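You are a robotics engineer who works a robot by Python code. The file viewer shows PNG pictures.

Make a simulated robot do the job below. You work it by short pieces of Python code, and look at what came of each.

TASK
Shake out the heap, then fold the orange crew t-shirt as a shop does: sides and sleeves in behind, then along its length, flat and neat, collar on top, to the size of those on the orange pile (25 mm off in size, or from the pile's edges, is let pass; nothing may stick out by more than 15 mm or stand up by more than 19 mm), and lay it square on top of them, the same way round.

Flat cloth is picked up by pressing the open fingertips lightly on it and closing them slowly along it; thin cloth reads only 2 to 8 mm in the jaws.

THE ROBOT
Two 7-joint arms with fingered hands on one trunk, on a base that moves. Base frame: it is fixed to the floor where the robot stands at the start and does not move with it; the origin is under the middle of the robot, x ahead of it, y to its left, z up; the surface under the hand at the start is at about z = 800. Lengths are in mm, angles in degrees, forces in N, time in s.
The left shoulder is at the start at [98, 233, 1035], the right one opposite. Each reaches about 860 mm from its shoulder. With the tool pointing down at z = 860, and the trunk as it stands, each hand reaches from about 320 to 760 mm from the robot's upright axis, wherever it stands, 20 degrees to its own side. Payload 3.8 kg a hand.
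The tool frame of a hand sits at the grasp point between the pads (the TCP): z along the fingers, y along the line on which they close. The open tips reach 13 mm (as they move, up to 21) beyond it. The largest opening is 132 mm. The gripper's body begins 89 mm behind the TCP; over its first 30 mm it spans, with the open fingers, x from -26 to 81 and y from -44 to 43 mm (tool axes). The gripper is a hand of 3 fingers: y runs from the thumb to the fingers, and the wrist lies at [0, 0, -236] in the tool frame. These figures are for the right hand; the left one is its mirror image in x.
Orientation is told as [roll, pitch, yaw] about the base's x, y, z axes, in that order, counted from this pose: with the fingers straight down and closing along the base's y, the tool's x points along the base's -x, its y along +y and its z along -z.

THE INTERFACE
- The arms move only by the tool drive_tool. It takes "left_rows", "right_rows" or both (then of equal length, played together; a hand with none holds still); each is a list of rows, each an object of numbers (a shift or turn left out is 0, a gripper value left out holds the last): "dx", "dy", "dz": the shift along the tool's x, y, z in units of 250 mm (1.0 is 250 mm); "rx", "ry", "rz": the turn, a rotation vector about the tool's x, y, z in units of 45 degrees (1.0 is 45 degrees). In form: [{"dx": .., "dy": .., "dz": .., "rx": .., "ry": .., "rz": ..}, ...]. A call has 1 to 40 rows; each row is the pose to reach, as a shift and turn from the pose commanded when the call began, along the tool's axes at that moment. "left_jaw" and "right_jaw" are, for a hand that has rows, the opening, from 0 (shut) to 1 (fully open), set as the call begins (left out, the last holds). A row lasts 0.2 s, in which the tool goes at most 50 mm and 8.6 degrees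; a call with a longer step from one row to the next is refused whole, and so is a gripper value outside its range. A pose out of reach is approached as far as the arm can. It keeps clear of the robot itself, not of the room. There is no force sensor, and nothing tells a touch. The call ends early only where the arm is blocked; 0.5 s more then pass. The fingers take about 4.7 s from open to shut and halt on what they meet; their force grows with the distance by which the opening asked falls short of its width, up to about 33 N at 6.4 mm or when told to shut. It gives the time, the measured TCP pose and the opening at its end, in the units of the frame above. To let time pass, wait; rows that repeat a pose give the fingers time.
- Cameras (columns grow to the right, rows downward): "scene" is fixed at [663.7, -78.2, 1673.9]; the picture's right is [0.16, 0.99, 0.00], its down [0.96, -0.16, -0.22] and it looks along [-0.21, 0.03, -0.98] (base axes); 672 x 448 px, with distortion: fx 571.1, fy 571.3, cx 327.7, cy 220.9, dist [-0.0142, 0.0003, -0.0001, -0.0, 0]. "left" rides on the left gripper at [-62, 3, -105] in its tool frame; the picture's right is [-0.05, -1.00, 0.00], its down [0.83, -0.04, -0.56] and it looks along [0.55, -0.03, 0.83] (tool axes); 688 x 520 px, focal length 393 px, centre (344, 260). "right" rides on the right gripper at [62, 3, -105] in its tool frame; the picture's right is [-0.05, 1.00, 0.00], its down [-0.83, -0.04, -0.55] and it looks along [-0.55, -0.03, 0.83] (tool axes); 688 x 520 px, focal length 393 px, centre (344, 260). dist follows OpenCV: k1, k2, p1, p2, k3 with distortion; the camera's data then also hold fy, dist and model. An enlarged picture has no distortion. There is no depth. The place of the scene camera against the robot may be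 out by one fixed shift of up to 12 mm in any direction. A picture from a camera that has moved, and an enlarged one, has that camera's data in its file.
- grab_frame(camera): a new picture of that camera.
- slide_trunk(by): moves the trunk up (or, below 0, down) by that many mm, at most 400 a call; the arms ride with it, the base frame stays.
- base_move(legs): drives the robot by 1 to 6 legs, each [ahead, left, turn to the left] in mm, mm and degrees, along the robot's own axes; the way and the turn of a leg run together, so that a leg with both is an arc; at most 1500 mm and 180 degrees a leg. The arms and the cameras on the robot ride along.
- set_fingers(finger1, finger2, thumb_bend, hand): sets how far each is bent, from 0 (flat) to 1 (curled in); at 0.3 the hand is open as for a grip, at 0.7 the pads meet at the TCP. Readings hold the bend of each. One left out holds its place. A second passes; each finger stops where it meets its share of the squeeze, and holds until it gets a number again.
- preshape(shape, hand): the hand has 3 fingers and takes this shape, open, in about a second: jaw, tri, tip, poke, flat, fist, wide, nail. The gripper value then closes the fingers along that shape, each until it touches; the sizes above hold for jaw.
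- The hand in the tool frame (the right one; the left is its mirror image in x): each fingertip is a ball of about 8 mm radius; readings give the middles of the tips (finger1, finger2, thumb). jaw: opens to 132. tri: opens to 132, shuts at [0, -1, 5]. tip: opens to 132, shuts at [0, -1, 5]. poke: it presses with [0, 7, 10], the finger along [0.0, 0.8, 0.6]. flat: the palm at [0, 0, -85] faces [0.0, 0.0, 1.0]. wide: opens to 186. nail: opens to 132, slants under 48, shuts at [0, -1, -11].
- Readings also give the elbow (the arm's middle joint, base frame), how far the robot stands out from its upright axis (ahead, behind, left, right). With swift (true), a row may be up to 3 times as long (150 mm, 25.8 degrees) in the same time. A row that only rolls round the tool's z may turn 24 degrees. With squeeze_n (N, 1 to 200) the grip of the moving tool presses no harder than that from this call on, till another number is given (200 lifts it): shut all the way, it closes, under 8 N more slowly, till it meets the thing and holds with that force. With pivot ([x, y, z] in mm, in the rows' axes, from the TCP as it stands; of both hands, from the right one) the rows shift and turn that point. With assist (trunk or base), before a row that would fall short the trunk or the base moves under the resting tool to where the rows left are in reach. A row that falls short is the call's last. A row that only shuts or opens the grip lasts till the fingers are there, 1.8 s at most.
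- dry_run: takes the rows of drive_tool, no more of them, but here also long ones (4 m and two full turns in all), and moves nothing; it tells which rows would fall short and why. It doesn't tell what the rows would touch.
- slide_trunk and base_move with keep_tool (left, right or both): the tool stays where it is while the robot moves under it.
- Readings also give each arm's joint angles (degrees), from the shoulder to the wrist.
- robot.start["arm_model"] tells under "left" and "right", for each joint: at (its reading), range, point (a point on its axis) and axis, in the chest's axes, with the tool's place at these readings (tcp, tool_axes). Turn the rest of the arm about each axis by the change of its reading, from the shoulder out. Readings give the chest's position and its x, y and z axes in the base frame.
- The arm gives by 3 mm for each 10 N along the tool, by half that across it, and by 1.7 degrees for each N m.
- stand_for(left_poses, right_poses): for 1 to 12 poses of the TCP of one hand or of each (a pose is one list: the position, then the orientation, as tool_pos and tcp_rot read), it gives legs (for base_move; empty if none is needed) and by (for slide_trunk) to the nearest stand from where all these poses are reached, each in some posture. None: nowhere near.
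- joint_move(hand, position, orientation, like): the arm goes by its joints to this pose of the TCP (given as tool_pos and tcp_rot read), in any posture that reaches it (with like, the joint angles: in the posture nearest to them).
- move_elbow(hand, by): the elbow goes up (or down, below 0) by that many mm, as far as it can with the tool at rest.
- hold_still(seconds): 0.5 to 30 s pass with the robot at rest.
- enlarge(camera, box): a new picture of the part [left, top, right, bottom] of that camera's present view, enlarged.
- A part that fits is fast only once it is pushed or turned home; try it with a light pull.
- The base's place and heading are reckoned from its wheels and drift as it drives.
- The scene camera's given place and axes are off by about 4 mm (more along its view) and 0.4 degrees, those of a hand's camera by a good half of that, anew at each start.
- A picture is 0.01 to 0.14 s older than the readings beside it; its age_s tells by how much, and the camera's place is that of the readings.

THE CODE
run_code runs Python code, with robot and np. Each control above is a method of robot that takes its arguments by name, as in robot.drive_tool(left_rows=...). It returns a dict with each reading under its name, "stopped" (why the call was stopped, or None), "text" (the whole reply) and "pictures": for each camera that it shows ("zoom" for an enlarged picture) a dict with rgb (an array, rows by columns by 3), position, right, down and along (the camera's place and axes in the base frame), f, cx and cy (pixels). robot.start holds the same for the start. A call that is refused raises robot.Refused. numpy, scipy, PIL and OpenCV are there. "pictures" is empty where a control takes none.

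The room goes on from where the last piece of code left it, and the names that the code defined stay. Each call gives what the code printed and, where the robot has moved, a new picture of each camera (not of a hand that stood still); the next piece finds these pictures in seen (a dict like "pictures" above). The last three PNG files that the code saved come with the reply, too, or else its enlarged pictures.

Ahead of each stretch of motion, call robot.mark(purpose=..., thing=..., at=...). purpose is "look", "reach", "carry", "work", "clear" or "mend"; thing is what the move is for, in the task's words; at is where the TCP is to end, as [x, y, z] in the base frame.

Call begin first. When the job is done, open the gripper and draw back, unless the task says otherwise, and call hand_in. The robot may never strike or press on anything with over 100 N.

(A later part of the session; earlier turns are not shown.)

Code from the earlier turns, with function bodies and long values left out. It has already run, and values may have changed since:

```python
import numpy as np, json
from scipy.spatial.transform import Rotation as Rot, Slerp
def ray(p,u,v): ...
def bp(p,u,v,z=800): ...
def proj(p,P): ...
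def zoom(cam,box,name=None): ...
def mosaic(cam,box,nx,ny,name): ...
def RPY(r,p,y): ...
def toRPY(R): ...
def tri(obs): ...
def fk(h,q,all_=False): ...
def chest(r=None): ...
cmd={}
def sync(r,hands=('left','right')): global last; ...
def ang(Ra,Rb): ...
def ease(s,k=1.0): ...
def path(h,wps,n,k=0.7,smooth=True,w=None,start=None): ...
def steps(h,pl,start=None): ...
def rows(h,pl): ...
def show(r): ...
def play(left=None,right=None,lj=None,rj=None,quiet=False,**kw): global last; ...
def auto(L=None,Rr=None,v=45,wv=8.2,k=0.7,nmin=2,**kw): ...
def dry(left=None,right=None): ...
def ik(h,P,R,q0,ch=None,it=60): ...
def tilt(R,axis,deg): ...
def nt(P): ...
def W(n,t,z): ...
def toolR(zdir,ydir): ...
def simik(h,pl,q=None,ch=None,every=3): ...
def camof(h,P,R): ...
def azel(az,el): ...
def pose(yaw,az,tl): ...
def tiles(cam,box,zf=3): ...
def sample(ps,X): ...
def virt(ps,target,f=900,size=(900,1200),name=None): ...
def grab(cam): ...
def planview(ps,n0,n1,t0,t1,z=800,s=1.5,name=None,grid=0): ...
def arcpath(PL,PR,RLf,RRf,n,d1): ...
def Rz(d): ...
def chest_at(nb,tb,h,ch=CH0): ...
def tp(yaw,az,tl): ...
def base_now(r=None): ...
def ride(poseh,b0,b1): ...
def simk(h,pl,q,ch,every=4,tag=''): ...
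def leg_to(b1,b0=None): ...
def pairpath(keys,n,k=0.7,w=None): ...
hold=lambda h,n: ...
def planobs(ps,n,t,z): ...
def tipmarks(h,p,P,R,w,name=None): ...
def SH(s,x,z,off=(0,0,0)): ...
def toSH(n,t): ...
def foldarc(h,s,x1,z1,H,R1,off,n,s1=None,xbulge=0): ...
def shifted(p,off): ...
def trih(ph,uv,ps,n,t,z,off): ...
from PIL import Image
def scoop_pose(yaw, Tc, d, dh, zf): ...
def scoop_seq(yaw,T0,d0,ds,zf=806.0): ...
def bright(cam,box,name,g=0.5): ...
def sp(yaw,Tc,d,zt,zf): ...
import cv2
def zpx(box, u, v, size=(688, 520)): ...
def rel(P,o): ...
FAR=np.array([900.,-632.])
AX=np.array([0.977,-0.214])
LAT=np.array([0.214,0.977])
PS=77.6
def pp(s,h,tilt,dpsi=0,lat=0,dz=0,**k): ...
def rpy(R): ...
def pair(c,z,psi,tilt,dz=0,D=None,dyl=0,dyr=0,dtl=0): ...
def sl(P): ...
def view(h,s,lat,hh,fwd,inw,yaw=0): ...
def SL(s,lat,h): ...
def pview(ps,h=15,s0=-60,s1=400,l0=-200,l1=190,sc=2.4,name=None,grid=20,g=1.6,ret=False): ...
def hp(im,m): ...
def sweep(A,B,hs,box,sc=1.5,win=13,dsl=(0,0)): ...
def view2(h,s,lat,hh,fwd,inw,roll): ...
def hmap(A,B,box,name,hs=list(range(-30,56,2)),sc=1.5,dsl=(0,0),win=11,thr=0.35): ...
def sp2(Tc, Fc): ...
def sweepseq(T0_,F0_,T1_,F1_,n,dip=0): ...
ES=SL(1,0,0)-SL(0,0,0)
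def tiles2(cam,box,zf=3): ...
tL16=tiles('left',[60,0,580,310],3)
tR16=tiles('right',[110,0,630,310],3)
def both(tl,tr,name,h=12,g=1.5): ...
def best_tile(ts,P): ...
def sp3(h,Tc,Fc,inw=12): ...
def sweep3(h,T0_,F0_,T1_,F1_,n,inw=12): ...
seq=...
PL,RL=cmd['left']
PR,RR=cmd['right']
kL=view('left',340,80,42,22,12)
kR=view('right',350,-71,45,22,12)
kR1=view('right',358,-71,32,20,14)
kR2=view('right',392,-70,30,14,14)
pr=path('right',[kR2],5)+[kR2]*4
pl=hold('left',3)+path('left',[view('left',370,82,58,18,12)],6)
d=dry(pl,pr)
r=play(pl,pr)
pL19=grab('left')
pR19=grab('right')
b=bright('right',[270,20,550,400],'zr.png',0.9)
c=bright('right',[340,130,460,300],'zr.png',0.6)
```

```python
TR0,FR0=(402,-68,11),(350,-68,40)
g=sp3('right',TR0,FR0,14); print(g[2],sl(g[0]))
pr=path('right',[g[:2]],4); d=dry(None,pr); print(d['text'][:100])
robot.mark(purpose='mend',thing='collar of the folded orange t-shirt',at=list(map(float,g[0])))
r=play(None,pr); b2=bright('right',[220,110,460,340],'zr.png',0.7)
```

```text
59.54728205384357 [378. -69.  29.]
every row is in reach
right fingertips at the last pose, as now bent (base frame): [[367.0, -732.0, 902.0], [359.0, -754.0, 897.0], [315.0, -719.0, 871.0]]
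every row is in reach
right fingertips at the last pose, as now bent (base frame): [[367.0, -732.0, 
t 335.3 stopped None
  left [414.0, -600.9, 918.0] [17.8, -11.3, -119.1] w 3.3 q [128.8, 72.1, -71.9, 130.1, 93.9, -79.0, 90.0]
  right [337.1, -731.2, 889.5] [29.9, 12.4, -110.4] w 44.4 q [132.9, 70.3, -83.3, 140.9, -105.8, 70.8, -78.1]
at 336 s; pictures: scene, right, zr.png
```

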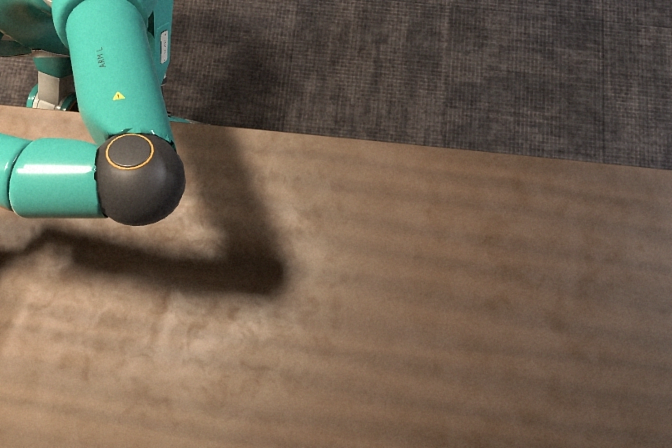

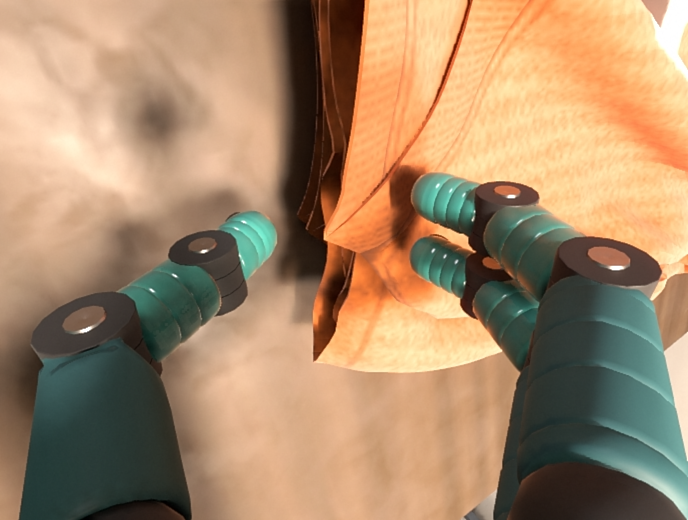

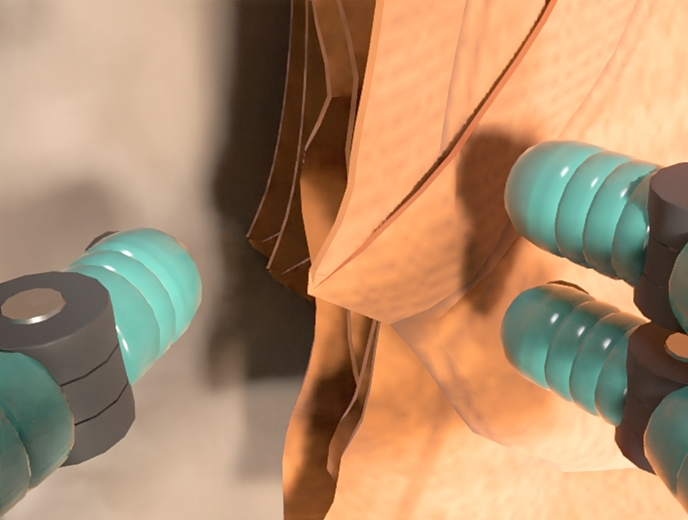

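```python
pR20=grab('right')
for nm,obs in dict(tip=[(b,285,285),(b2,309,292)],hemkink=[(c,288,112),(b2,304,150)],hemkink2=[(c,315,45),(b2,329,97)],corner=[(pR19,369,347),(pR20,314,361)],back=[(c,455,118),(b2,443,150)]).items():
    P,e=tri(obs); print(nm,sl(P),np.round(e,1))
print(sl(pR20['position']))
print('Rtip',[tuple(map(int,sl(bp(b2,309,292,860+h)))) for h in (5,12,20,27)])
print('hem',[tuple(map(int,sl(bp(b2,308,240,860+h)))) for h in (-20,-10,0)],'flap',[tuple(map(int,sl(bp(b2,378,325,860+h)))) for h in (-10,0,10)])
```

```text
tip [383. -70.  24.] [0. 0.]
hemkink [364. -55. -14.] [0. 0.]
hemkink2 [364. -46.  -4.] [0.3 0.3]
corner [ 375. -141.  -16.] [0.3 0.3]
back [354. -54.  15.] [0.2 0.2]
[433. -35. 133.]
Rtip [(374, -76, 5), (377, -74, 12), (381, -71, 20), (384, -69, 27)]
hem [(362, -73, -20), (367, -71, -10), (371, -68, 0)] flap [(353, -90, -10), (359, -86, 0), (364, -82, 10)]
at 336 s; pictures: none, as the robot has not moved
```

```python
sr_=sweep3('right',(402,-68,13),(350,-68,40),(366,-68,22),(352,-68,29),13,14)
r=play(None,sr_,rj=0,quiet=True); print(r['right_fingertips'],r['right_gripper_width'])
b=bright('right',[220,110,460,340],'zr.png',0.7)
```

```text
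[[11.8, 3.8, 5.0], [-12.0, 4.8, 5.4], [1.2, -6.1, 3.5]] 0.0
at 339 s; pictures: scene, right, zr.png
```

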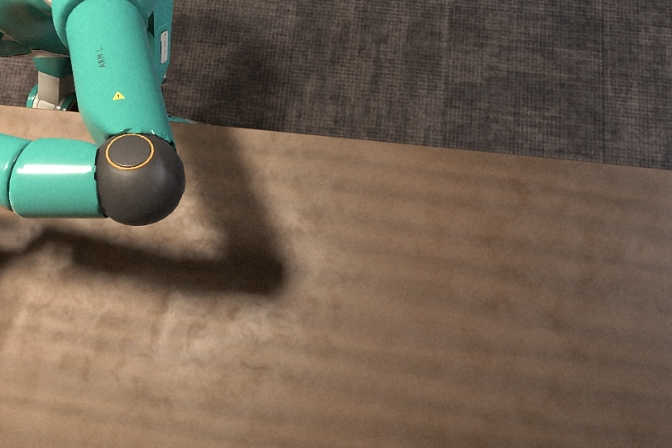

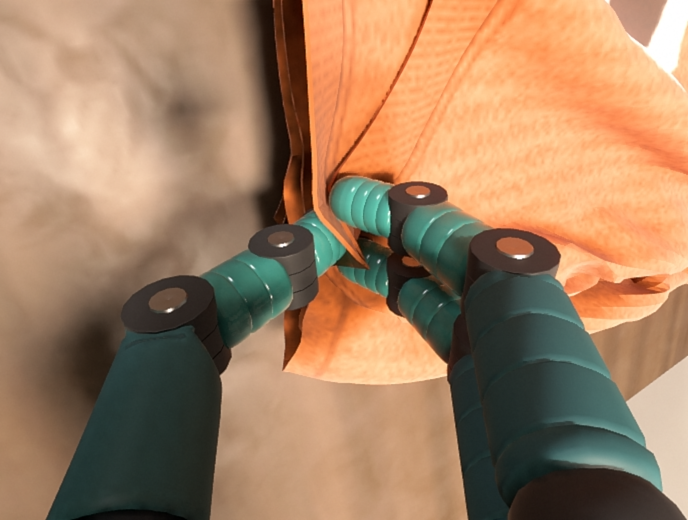

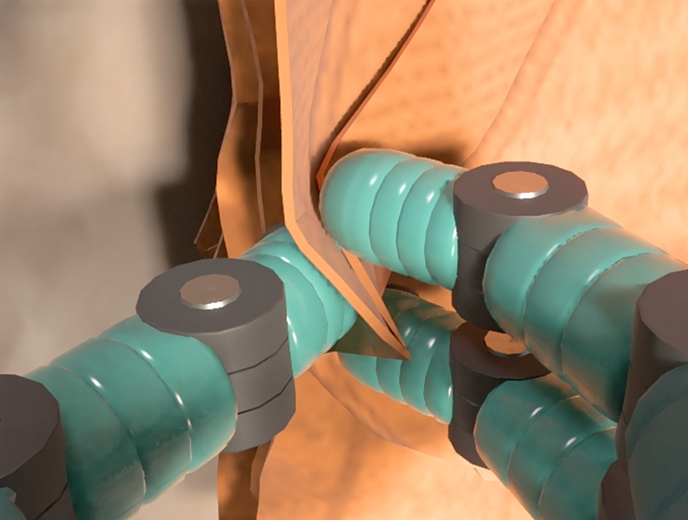

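```python
a=bright('left',[0,0,340,290],'zl.png',1.6); b=bright('right',[400,0,688,360],'zr.png',1.6)
pL21=grab('left'); pR21=grab('right'); print(sl(pL21['position']),sl(pR21['position']),sl(cmd['left'][0]),sl(cmd['right'][0]))
for uv in [(615,10),(650,55),(688,85),(560,255),(610,285),(660,280),(688,255)]:
    print(uv,[tuple(map(int,sl(bp(pR21,*uv,860+h)))) for h in (10,25,40,55)])
```

```text
[400.  42. 168.] [410. -35. 135.] [370.  82.  58.] [361. -69.  30.]
(615, 10) [(217, 4, 10), (240, -1, 25), (263, -5, 40), (286, -10, 55)]
(650, 55) [(185, -13, 10), (212, -16, 25), (239, -18, 40), (266, -21, 55)]
(688, 85) [(146, -27, 10), (178, -28, 25), (209, -29, 40), (241, -30, 55)]
(560, 255) [(230, -106, 10), (252, -97, 25), (273, -89, 40), (295, -80, 55)]
(610, 285) [(181, -134, 10), (209, -122, 25), (236, -110, 40), (263, -98, 55)]
(660, 280) [(127, -143, 10), (161, -130, 25), (195, -117, 40), (229, -104, 55)]
(688, 255) [(100, -131, 10), (137, -120, 25), (174, -108, 40), (211, -97, 55)]
at 339 s; pictures: zl.png, zr.png
```

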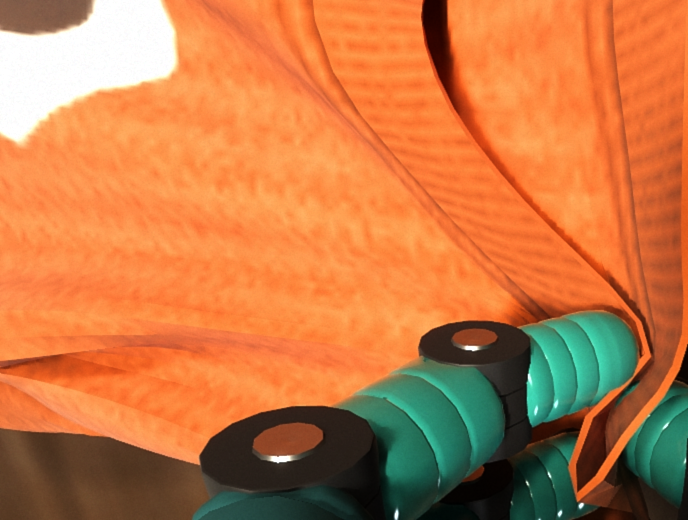

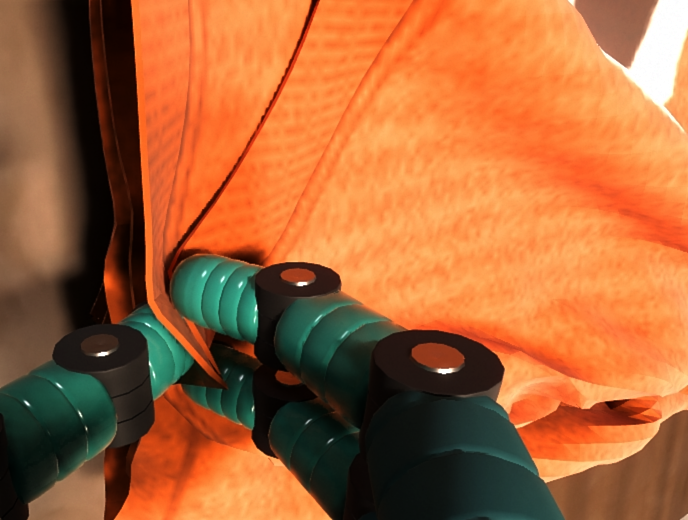

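```python
kL=view('left',356,74,100,24,12); kR=view('right',366,-77,100,24,13)
pl=path('left',[kL],8); pr=path('right',[(SL(372,-72,58),view('right',0,0,0,24,13)[1]),kR],8)
d=dry(pl,pr); print(d['text'][:100])
robot.mark(purpose='mend',thing='top half of the folded orange t-shirt',at=list(map(float,kL[0])))
r=play(pl,pr); print(r['left_fingertips'],r['right_fingertips'])
pL22=grab('left'); pR22=grab('right')
a=bright('left',[0,0,340,290],'zl.png',1.6); b=bright('right',[400,0,688,300],'zr.png',1.6)
```

```text
every row is in reach
left fingertips at the last pose, as now bent (base frame): [[422.0, -628.0, 959.0], [436.0, -608.0, 957.0], [417.0, -612.0, 955.0]]
right fingertips at the last pose, as now bent (base frame): [[355.0, -735.0, 960.0], [346.0, -757.0, 954.0], [342.0, -741.0, 954.0]]
every row is in reach
left fingertips at the last pose, as now bent (base frame): [[422.0, -628.0, 9
t 341.0 stopped None
  left [423.0, -614.3, 960.1] [23.9, -11.1, -119.7] w 3.3 q [133.0, 70.9, -69.7, 128.4, 92.8, -82.1, 90.7]
  right [344.1, -744.0, 960.4] [23.9, 11.7, -115.0] w 0.0 q [140.6, 71.7, -78.2, 129.7, -85.3, 76.3, -88.7]
[[-11.3, 4.2, 5.5], [12.1, 7.7, 3.9], [-1.0, -8.2, 1.5]] [[11.8, 3.8, 5.0], [-12.0, 4.8, 5.4], [1.2, -6.1, 3.5]]
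at 342 s; pictures: scene, right, left, zl.png, zr.png
```

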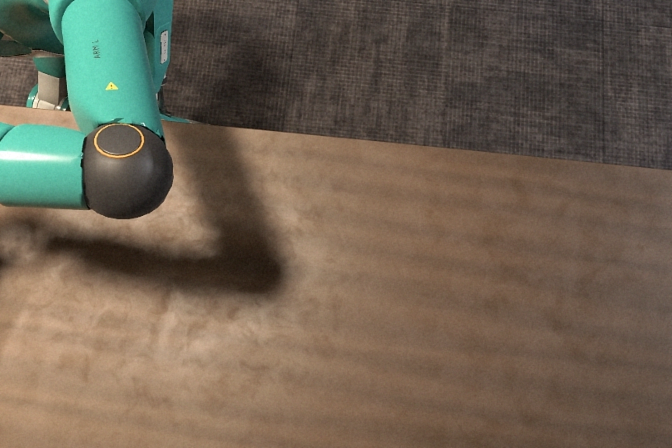

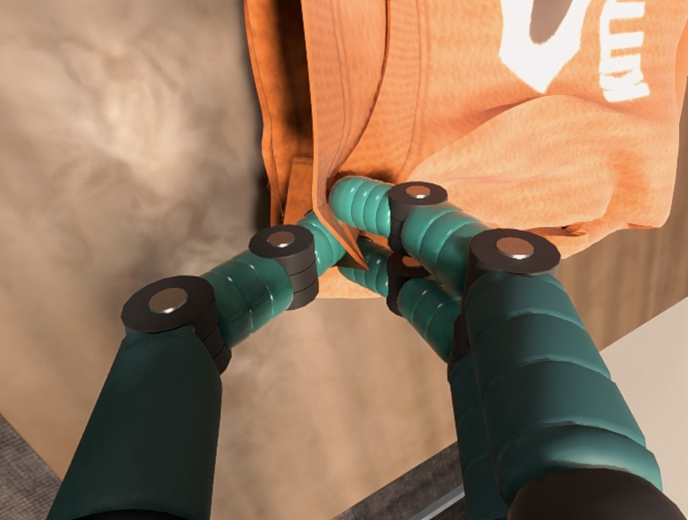

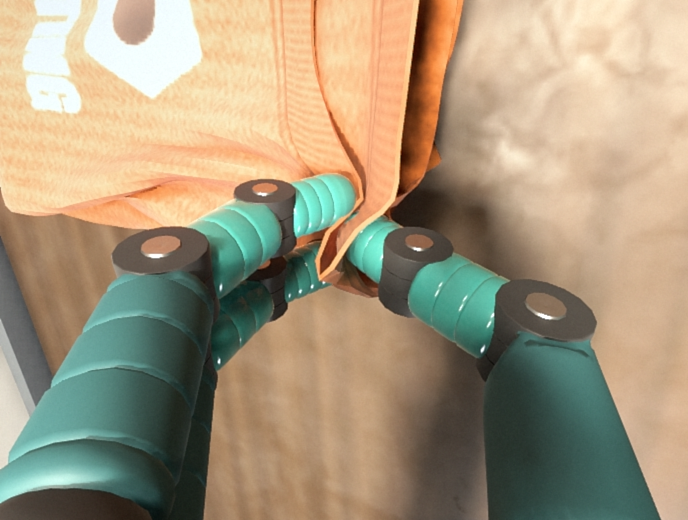

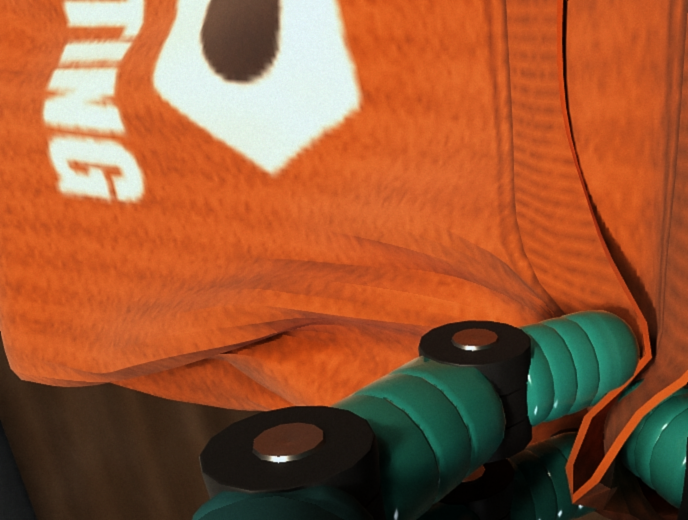

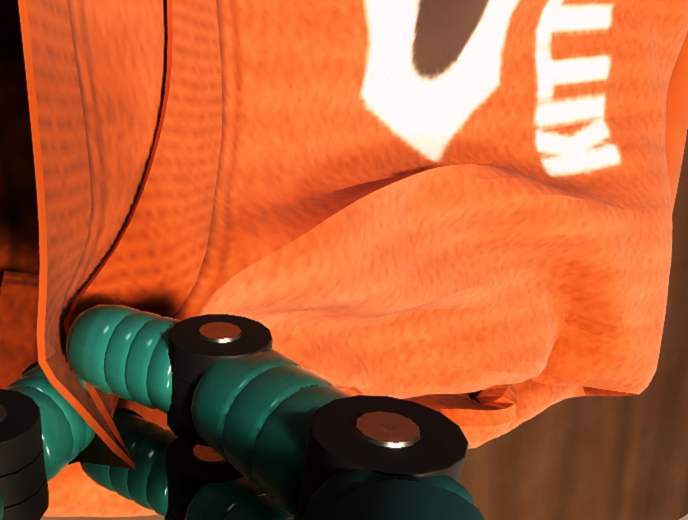

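```python
print(sl(pL22['position']),sl(pR22['position']))
for nm,(p,u,v) in dict(farR=(pR22,666,222),farRmid=(pR22,680,100),pilefar=(pR22,687,65),farL=(pL22,9,210),farL2=(pL22,0,180),hemR=(pR22,260,110),hemL=(pL22,436,140),pileLtip=(pL22,441,158),Ledge=(pL22,120,229),Redge=(pR22,570,257),flap=(pR22,293,158)).items():
    print(nm,[tuple(map(int,sl(bp(p,u,v,860+h)))) for h in (-25,-10,0,10,20)])
P,e=tri([(pL22,153,98),(pL21,14,79)]); print('logo L corner (moved)',sl(P),e)
```

```text
[396.  34. 207.] [407. -38. 208.]
farR [(-34, -182, -25), (-6, -173, -10), (13, -167, 0), (32, -161, 10), (51, -155, 20)]
farRmid [(-15, -65, -25), (12, -63, -10), (30, -62, 0), (48, -61, 10), (66, -60, 20)]
pilefar [(-15, -37, -25), (12, -37, -10), (31, -37, 0), (49, -37, 10), (67, -37, 20)]
farL [(-61, 173, -25), (-31, 164, -10), (-11, 158, 0), (8, 152, 10), (28, 146, 20)]
farL2 [(-64, 142, -25), (-34, 135, -10), (-14, 131, 0), (6, 126, 10), (26, 121, 20)]
hemR [(360, -38, -25), (363, -38, -10), (365, -38, 0), (367, -38, 10), (369, -38, 20)]
hemL [(357, 52, -25), (359, 50, -10), (361, 50, 0), (363, 49, 10), (365, 48, 20)]
pileLtip [(361, 61, -25), (364, 59, -10), (365, 58, 0), (367, 57, 10), (368, 56, 20)]
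Ledge [(97, 160, -25), (116, 151, -10), (129, 146, 0), (142, 141, 10), (155, 135, 20)]
Redge [(99, -189, -25), (119, -179, -10), (132, -173, 0), (146, -166, 10), (159, -160, 20)]
flap [(345, -66, -25), (349, -64, -10), (352, -63, 0), (355, -62, 10), (357, -61, 20)]
logo L corner (moved) [205.  46.  28.] [0.89468679725171, 0.8946867972518836]
at 342 s; pictures: none, as the robot has not moved
```

```python
keysL=[view('left',372,74,55,20,12),view('left',380,75,14,16,12)]; keysR=[view('right',380,-77,55,20,13),view('right',388,-76,14,16,13)]
pl=path('left',keysL,8); pr=path('right',keysR,8)
sv=dict(cmd); cmd['left']=pl[-1]; cmd['right']=pr[-1]
vL=view('left',262,112,215,12,24); vR=view('right',262,-126,215,12,24)
pl2=hold('left',5)+path('left',[view('left',398,77,22,10,12),view('left',400,84,70,8,14),vL],14); pr2=hold('right',5)+path('right',[view('right',406,-78,22,10,13),view('right',408,-88,70,8,15),vR],14); cmd.update(sv)
d=dry(pl+pl2,pr+pr2); print(d['text'][:100])
if d['text'].startswith('every row'):
    robot.mark(purpose='mend',thing='top half of the folded orange t-shirt',at=list(map(float,pl[-1][0])))
    r=play(pl,pr,quiet=True); pL23=grab('left'); pR23=grab('right')
    robot.mark(purpose='clear',thing='folded orange t-shirt',at=list(map(float,vL[0])))
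    r=play(pl2,pr2,lj=110,rj=110)
    pL24=grab('left'); pR24=grab('right')
    tL24=tiles('left',[60,0,600,310],3); tR24=tiles('right',[90,0,630,310],3)
    def both(tl,tr,name,h=12,g=1.5,s0=-40,s1=420):
        a,_=pview(tl,h,s0,s1,-185,175,2.4,ret=True); b,_=pview(tr,h,s0+4,s1+4,-192,168,2.4,ret=True)
        n0=min(a.shape[0],b.shape[0]); n1=min(a.shape[1],b.shape[1]); o=a[:n0,:n1].copy(); j=int(180*2.4); o[:,j:]=b[:n0,j:n1]
        o=(255*(o/255.)**g).astype(np.uint8)
        for s in range(s0,s1,20):
            cv2.putText(o,str(s),(2,int((s-s0)*2.4)+4),0,0.4,(255,255,255),1)
            for l in range(-180,175,20): cv2.drawMarker(o,(int((175-l)*2.4),int((s-s0)*2.4)),(0,255,255),0,4,1)
        for l in range(-180,175,20): cv2.putText(o,str(l),(int((175-l)*2.4)-12,12),0,0.4,(255,255,255),1)
        pile=np.array([(-10,137),(313,137),(350,68),(350,-75),(313,-143),(-8,-143)])
        cv2.polylines(o,[np.c_[(175-pile[:,1])*2.4,(pile[:,0]-s0)*2.4].astype(np.int32)],True,(80,255,80),1)
        Image.fromarray(o).save(name)
    both(tL24,tR24,'pv.png'); Image.fromarray(np.hstack([pL23['rgb'],pR23['rgb']])).save('a.png')
```

```text
every row is in reach
left fingertips at the last pose, as now bent (base frame): [[522.0, -637.0, 1076.0], [536.0, -619.0, 1068.0], [517.0, -621.0, 1072.0]]
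right fingertips at the last pose, as now bent (base frame): [[424.0, -826.0, 1076.0], [416.0, -846.0, 1066.0], [410.0, -831.0, 1070.0]]
every row is in reach
left fingertips at the last pose, as now bent (base frame): [[522.0, -637.0, 1
t 352.9 stopped None
  left [523.5, -623.9, 1075.0] [11.8, -23.5, -120.1] w 110.2 q [134.4, 69.8, -63.7, 88.3, 114.1, -89.9, 56.8]
  right [414.2, -836.3, 1075.2] [11.7, 23.5, -114.8] w 109.8 q [139.9, 70.8, -72.7, 87.0, -61.6, 86.5, -127.1]
at 353 s; pictures: scene, right, left, pv.png, a.png
```

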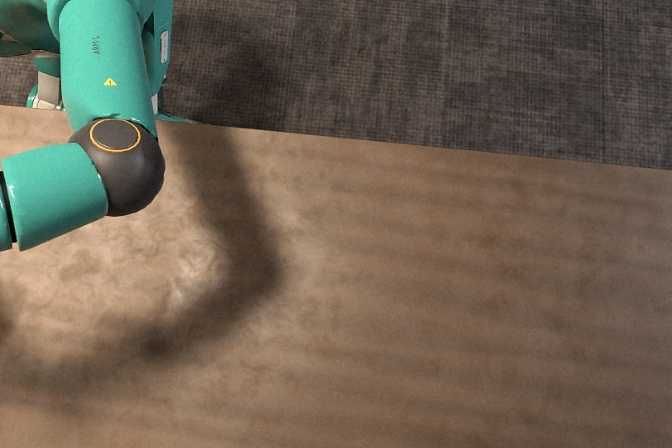

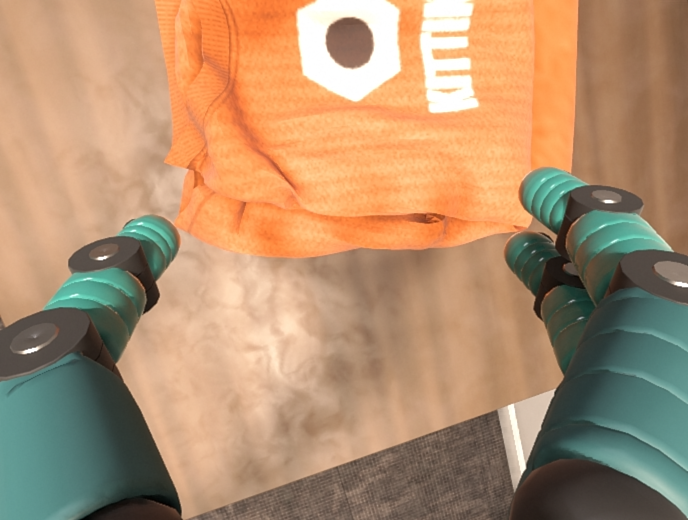

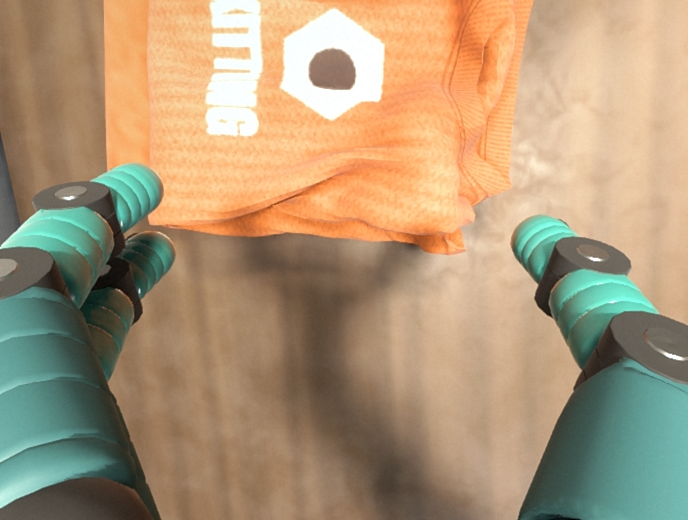

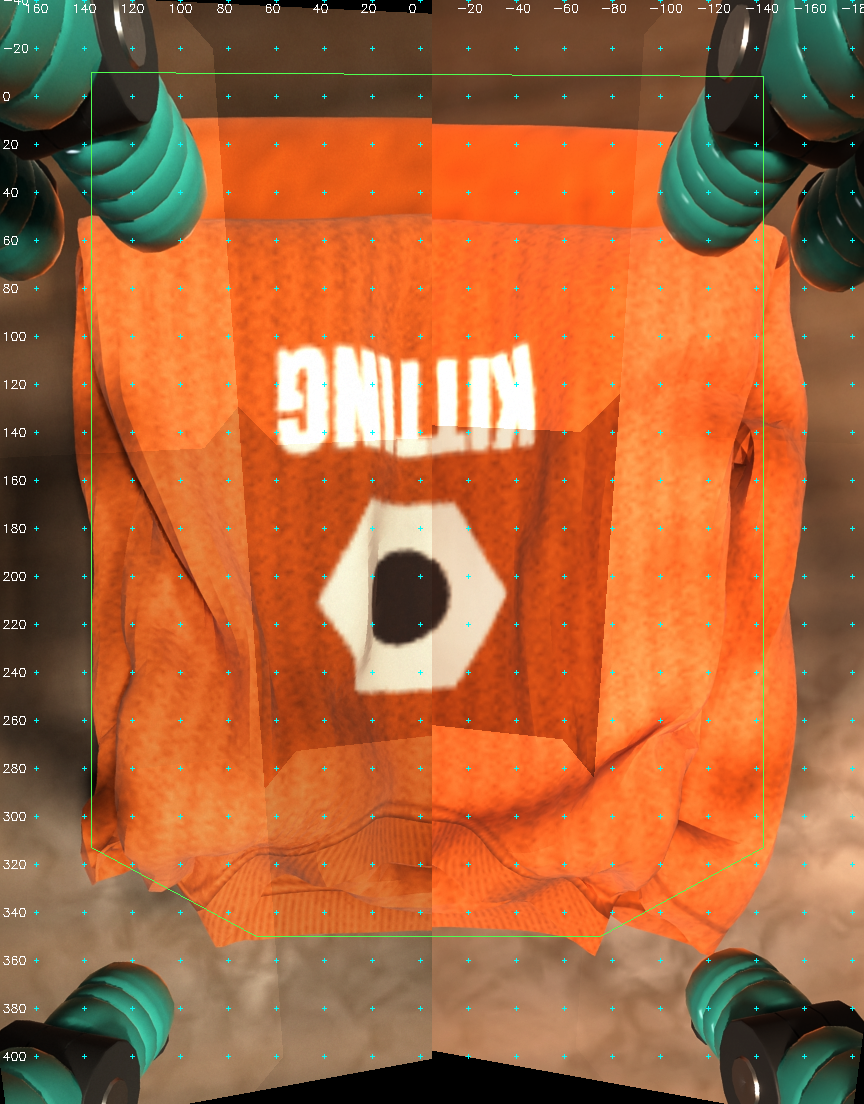

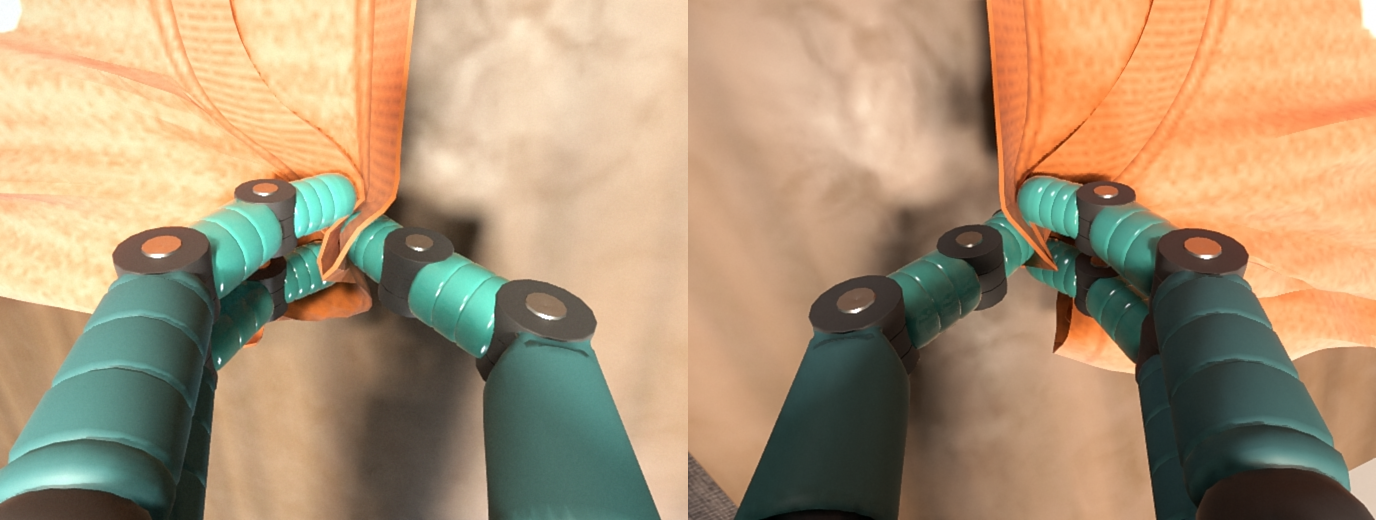

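```python
zL6=bright('left',[290,100,530,275],'zl.png',1.7); zR6=bright('right',[150,110,370,275],'zr.png',1.7); zc=bright('right',[140,0,300,170],'zc.png',1.7)
```

```text
at 353 s; pictures: zl.png, zr.png, zc.png
```

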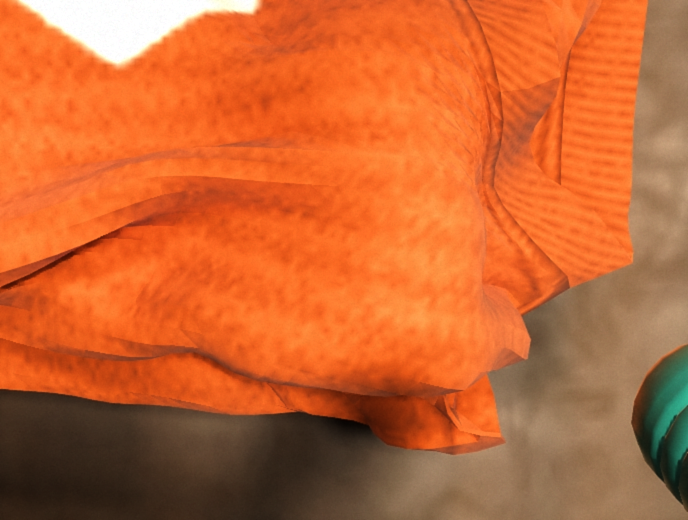

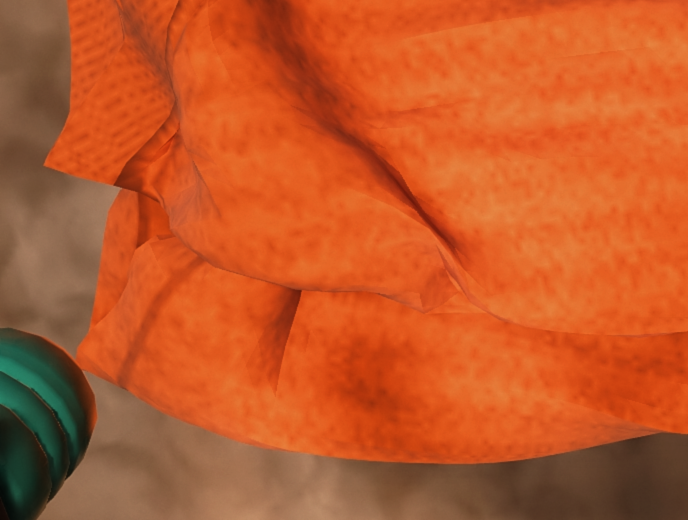

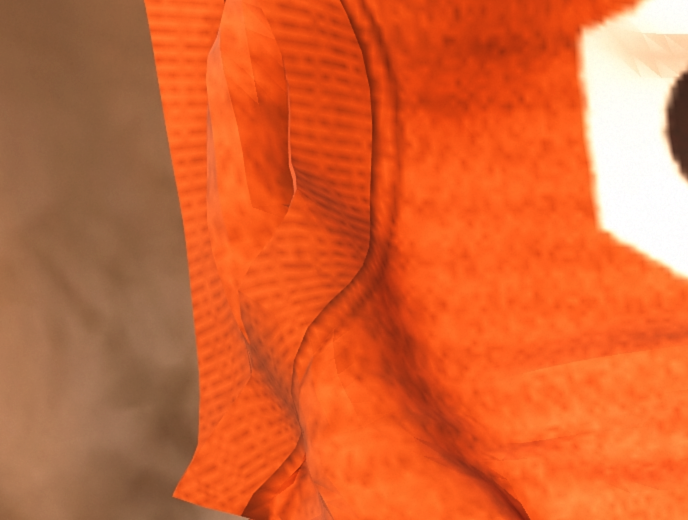

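```python
def side(h,s,lat,hh,inw,fwd=0,yaw=0):
    c=FAR-AX*s+LAT*lat; sg=1 if h=='left' else -1
    v=np.tan(np.radians(fwd))*AX-sg*np.tan(np.radians(inw))*LAT
    return (W(c[0],c[1],860+hh),tp(90+PS+yaw,np.degrees(np.arctan2(v[1],v[0])),np.degrees(np.arctan(np.linalg.norm(v)))))
hL=side('left',275,150,75,32,8); hR=side('right',280,-150,75,32,8)
pl=path('left',[hL],16); pr=path('right',[hR],16)
d=dry(pl,pr); print(d['text'][:200],steps('left',pl),steps('right',pr))
if d['text'].startswith('every row'):
    robot.mark(purpose='mend',thing='side edges of the top half of the orange t-shirt',at=list(map(float,hL[0])))
    r=play(pl,pr,lj=60,rj=60)
    pL25=grab('left'); pR25=grab('right'); print(sl(pL25['position']),sl(pR25['position']))
```

```text
every row is in reach
left fingertips at the last pose, as now bent (base frame): [[492.0, -628.0, 962.0], [513.0, -638.0, 965.0], [556.0, -539.0, 898.0]]
right fingertips at the last pose, as now bent (base frame): [[376.0, -901.0, 899.0], [356.0, -889.0, 896.0], [412.0, -798.0, 966.0]]
every row is in reach
left fingertips at the last pose, as now bent (base frame): [[492.0, -628.0, 962.0], [513.0, -638.0, 965.0], [556.0, -539.0, 898.0]]
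right fingertips at the last pose, as now ben (np.float64(12.239321141640792), np.float64(7.456014462488204)) (np.float64(12.031809492948188), np.float64(7.728554428204013))
t 356.6 stopped None
  left [529.6, -584.2, 934.7] [32.1, 6.9, 154.5] w 60.1 q [106.0, 80.6, -54.1, 102.9, 114.2, -73.7, -40.4]
  right [387.2, -848.8, 934.9] [-32.0, 6.8, 150.5] w 59.4 q [130.2, 83.0, -86.5, 103.5, -55.6, 62.4, -46.3]
[349. 201. 156.] [ 231. -210.  169.]
at 357 s; pictures: scene, right, left
```

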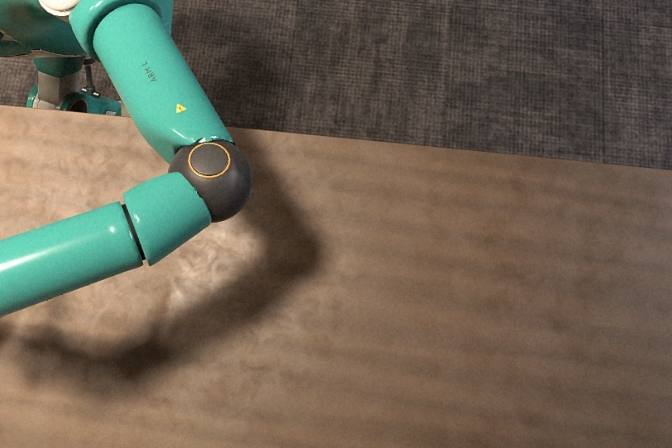

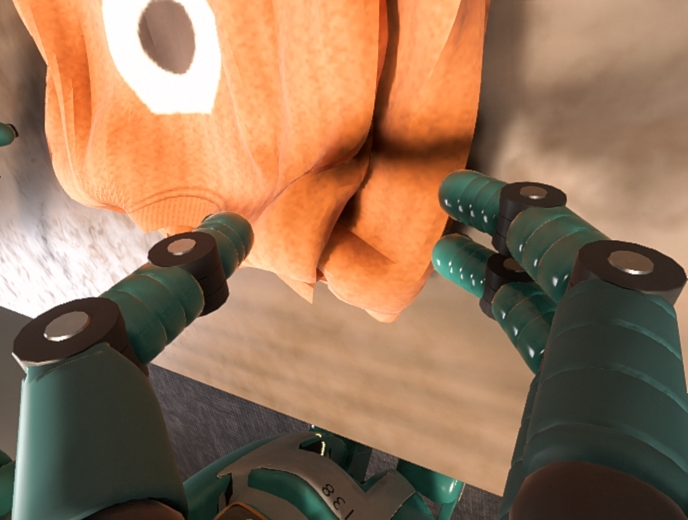

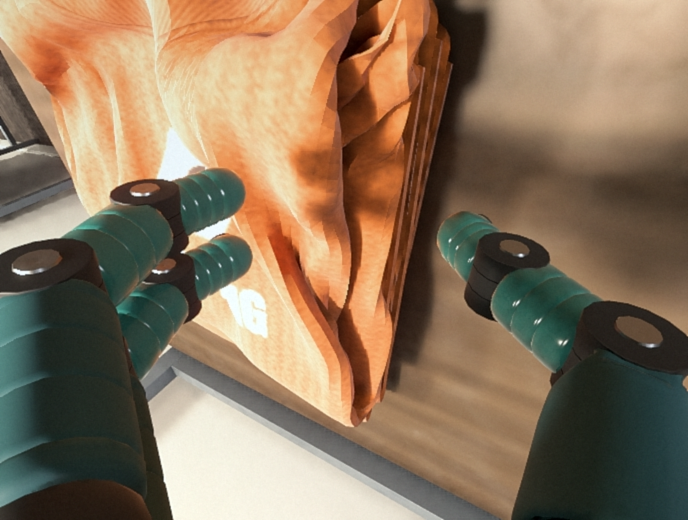

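```python
tL25=tiles('left',[200,0,480,440],3); tR25=tiles('right',[230,0,500,340],3)
vl=virt(tL25,SL(250,125,15),f=900,size=(1300,800),name='vl.png'); vr=virt(tR25,SL(270,-120,15),f=900,size=(1300,800),name='vr.png')
for nm,(p,u,v) in dict(Ledge1=(pL25,338,75),Ledge2=(pL25,342,150),Ledge3=(pL25,350,250),Ledge0=(pL25,357,15),Lbot=(pL25,405,130),Lbot2=(pL25,390,250),Lhemcorner=(pL25,420,65)).items():
    print(nm,[tuple(map(int,sl(bp(p,u,v,860+h)))) for h in (-10,0,10,20,30,40)])
for nm,(p,u,v) in dict(Redge1=(pR25,380,60),Redge2=(pR25,370,150),Redge3=(pR25,345,210),Redge4=(pR25,318,270),Rbot=(pR25,470,150),tip=(pR25,311,302),hemc=(pR25,390,321)).items():
    print(nm,[tuple(map(int,sl(bp(p,u,v,860+h)))) for h in (-10,0,10,20,30,40)])
for nm,obs in dict(tip=[(pR25,311,302),(zR6,45,163)],hemc=[(pR25,390,321),(zR6,78,358)],crease=[(pR25,368,152),(zR6,455,300)],flapcrease=[(pR25,394,264),(zR6,276,390)]).items():
    P,e=tri(obs); print(nm,sl(P),np.round(e,1))
```

```text
Ledge1 [(295, 94, -10), (298, 100, 0), (301, 107, 10), (304, 113, 20), (308, 120, 30), (311, 126, 40)]
Ledge2 [(258, 97, -10), (263, 103, 0), (269, 109, 10), (274, 115, 20), (280, 122, 30), (285, 128, 40)]
Ledge3 [(192, 104, -10), (202, 110, 0), (211, 115, 10), (221, 121, 20), (230, 127, 30), (239, 133, 40)]
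Ledge0 [(320, 103, -10), (322, 109, 0), (323, 115, 10), (325, 121, 20), (327, 127, 30), (329, 132, 40)]
Lbot [(277, 131, -10), (281, 135, 0), (285, 139, 10), (290, 144, 20), (294, 148, 30), (298, 152, 40)]
Lbot2 [(204, 131, -10), (213, 135, 0), (222, 139, 10), (231, 143, 20), (239, 148, 30), (248, 152, 40)]
Lhemcorner [(305, 134, -10), (308, 138, 0), (310, 142, 10), (313, 146, 20), (316, 150, 30), (318, 154, 40)]
Redge1 [(231, -117, -10), (231, -122, 0), (231, -128, 10), (231, -133, 20), (231, -138, 30), (231, -143, 40)]
Redge2 [(272, -113, -10), (269, -118, 0), (267, -123, 10), (265, -129, 20), (262, -134, 30), (260, -140, 40)]
Redge3 [(307, -97, -10), (302, -103, 0), (298, -109, 10), (294, -116, 20), (290, -122, 30), (285, -128, 40)]
Redge4 [(351, -75, -10), (344, -83, 0), (338, -90, 10), (331, -98, 20), (324, -105, 30), (318, -113, 40)]
Rbot [(267, -163, -10), (265, -165, 0), (263, -168, 10), (261, -171, 20), (259, -173, 30), (257, -176, 40)]
tip [(378, -68, -10), (370, -76, 0), (362, -84, 10), (353, -92, 20), (345, -100, 30), (337, -107, 40)]
hemc [(372, -128, -10), (364, -132, 0), (356, -137, 10), (348, -141, 20), (341, -146, 30), (333, -151, 40)]
tip [364. -79.   5.] [1.2 1.2]
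hemc [ 367. -129.   -5.] [1.8 1.8]
crease [ 268. -121.    8.] [0.8 0.8]
flapcrease [ 316. -140.   17.] [1.9 1.9]
at 357 s; pictures: vl.png, vr.png
```

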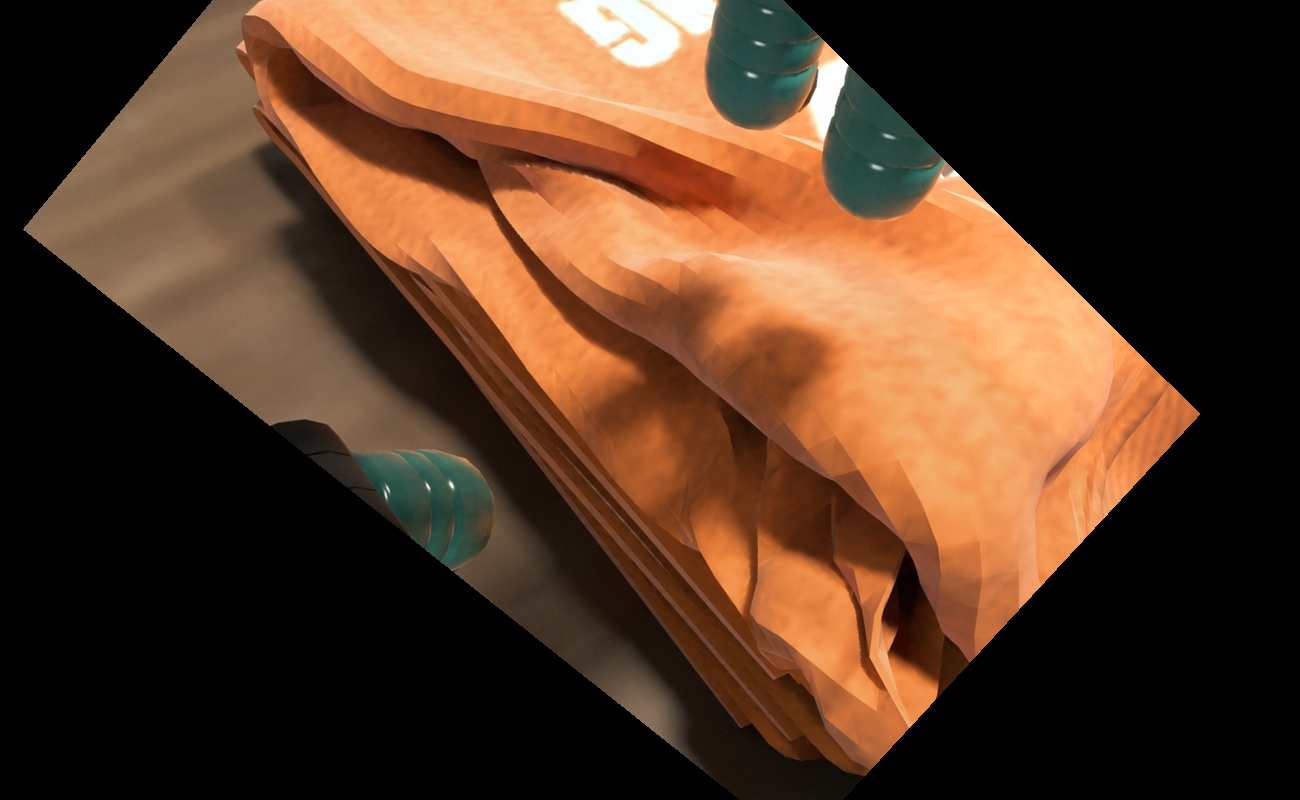

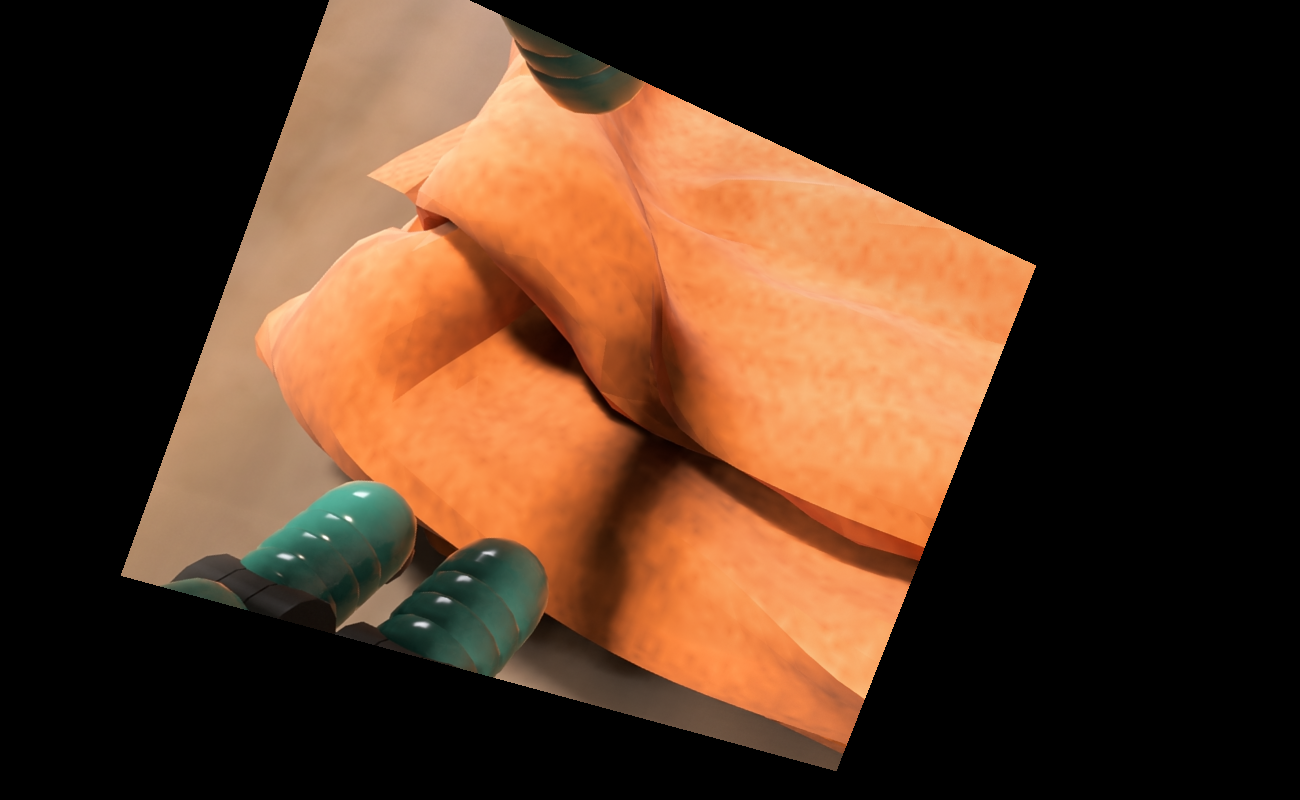

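```python
a=bright('left',[290,0,450,170],'zl.png',0.7); b=bright('right',[280,130,440,325],'zr.png',0.7)
Hm,Cm=sweep(tL16,tR16,list(range(-15,50,2)),(20,340,-50,45),sc=1.5,win=15,dsl=(4,-7))
for s in range(40,260,16):
    i=int((s-20)*1.5)
    print('%4d'%s,' '.join(('%4d'%Hm[i,int((45-l)*1.5)] if Cm[i,int((45-l)*1.5)]>0.45 else '   .') for l in range(30,-41,-10)))
```

```text
40   11   -3   -7   49   13   13    .    .
  56   -1   -3   17   15   13   13    9  -11
  72   -1   -3   17   15   13   15    .   11
  88    .   19   17   15   17    3    9   11
 104    .    3   19   19   21   23   -5   -5
 120   15   13   23   21   19   19    .    1
 136    .   29   23   19   15   15   13    .
 152    .    .   17   15   15   13   13    .
 168    .   23   17   15   15   11   11    .
 184   11   11   19   17   11   11    .  -11
 200    .   -1   19   11   11    9  -13  -15
 216    .    .    .    .    .    .    .    .
 232    .    .    .    .    .    .    .    .
 248    .    .    .   -3    3    9  -11    .
at 357 s; pictures: zl.png, zr.png
```

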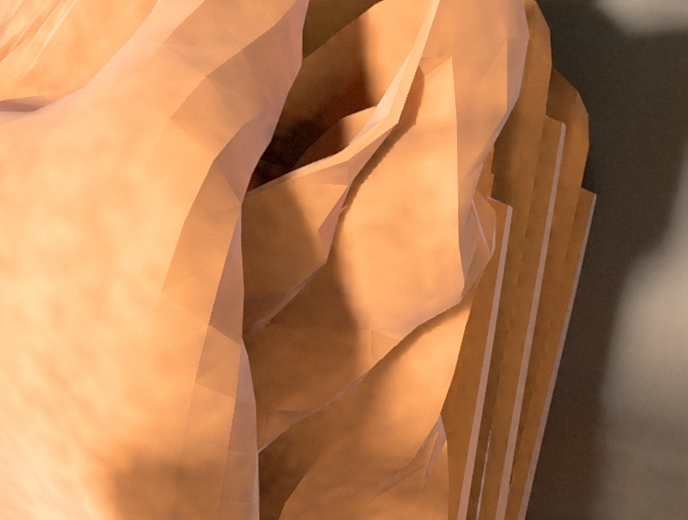

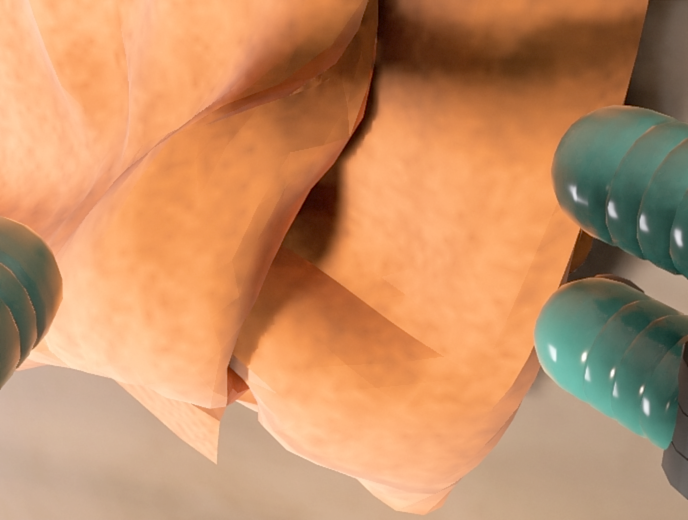

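```python
def sp4(Tc,Fc,fwd=0):
    T_=SL(*Tc); F_=SL(*Fc); y=(F_-T_); d=np.linalg.norm(y); y/=d
    x=np.cross(y,[0,0,-1.]); x/=np.linalg.norm(x); z=np.cross(x,y); R=np.c_[x,y,z]
    c=[R@Rot.from_euler('y',a,degrees=True).as_matrix() for a in (fwd,-fwd)]
    R=max(c,key=lambda r:-np.sign(fwd)*(r[:,2]@ES)) if fwd else R
    return (T_+F_)/2-4.7*R[:,2],R,d
def sweep4(T0_,F0_,T1_,F1_,n,fwd=0):
    T0_,F0_,T1_,F1_=[np.array(v,float) for v in (T0_,F0_,T1_,F1_)]
    d0=np.linalg.norm(F0_-T0_); d1=np.linalg.norm(F1_-T1_); out=[]
    for k in range(1,n+1):
        f=min(1,5.5*k/(d0-d1)); out.append(sp4(T0_+(T1_-T0_)*f,F0_+(F1_-F0_)*f,fwd)[:2])
    return out
TL0,FL0=(303,138,19),(303,88,54); TR0,FR0=(306,-80,50),(306,-130,20)
gL=sp4(TL0,FL0,0); gR=sp4(TR0,FR0,-14); print(gL[2],gR[2])
pl=path('left',[gL[:2]],7); pr=path('right',[gR[:2]],7)
d=dry(pl,pr); print(d['text'][:200],steps('left',pl),steps('right',pr))
if d['text'].startswith('every row'):
    robot.mark(purpose='mend',thing='side edges of the top half of the orange t-shirt',at=list(map(float,gL[0])))
    r=play(pl,pr,lj=gL[2]-16,rj=gR[2]-16)
    pL26=grab('left'); pR26=grab('right')
    a=bright('left',[210,80,490,330],'zl.png',0.8); b=bright('right',[200,100,480,340],'zr.png',0.8)
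```

```text
61.039433975095136 58.316485662289345
every row is in reach
left fingertips at the last pose, as now bent (base frame): [[463.0, -626.0, 918.0], [484.0, -637.0, 918.0], [503.0, -575.0, 875.0]]
right fingertips at the last pose, as now bent (base frame): [[381.0, -829.0, 873.0], [359.0, -821.0, 878.0], [400.0, -767.0, 916.0]]
every row is in reach
left fingertips at the last pose, as now bent (base frame): [[463.0, -626.0, 918.0], [484.0, -637.0, 918.0], [503.0, -575.0, 875.0]]
right fingertips at the last pose, as now ben (np.float64(10.787440313874486), np.float64(1.4832991215488087)) (np.float64(11.73313788982876), np.float64(4.012381444719666))
t 358.4 stopped None
  left [489.0, -601.9, 900.3] [34.9, 0.1, 152.7] w 44.4 q [102.2, 77.3, -54.7, 105.5, 116.5, -71.1, -37.8]
  right [384.2, -799.3, 899.6] [-31.6, -11.9, 159.8] w 41.6 q [126.0, 69.1, -86.2, 90.0, -44.4, 76.2, -51.3]
at 358 s; pictures: scene, right, left, zl.png, zr.png
```

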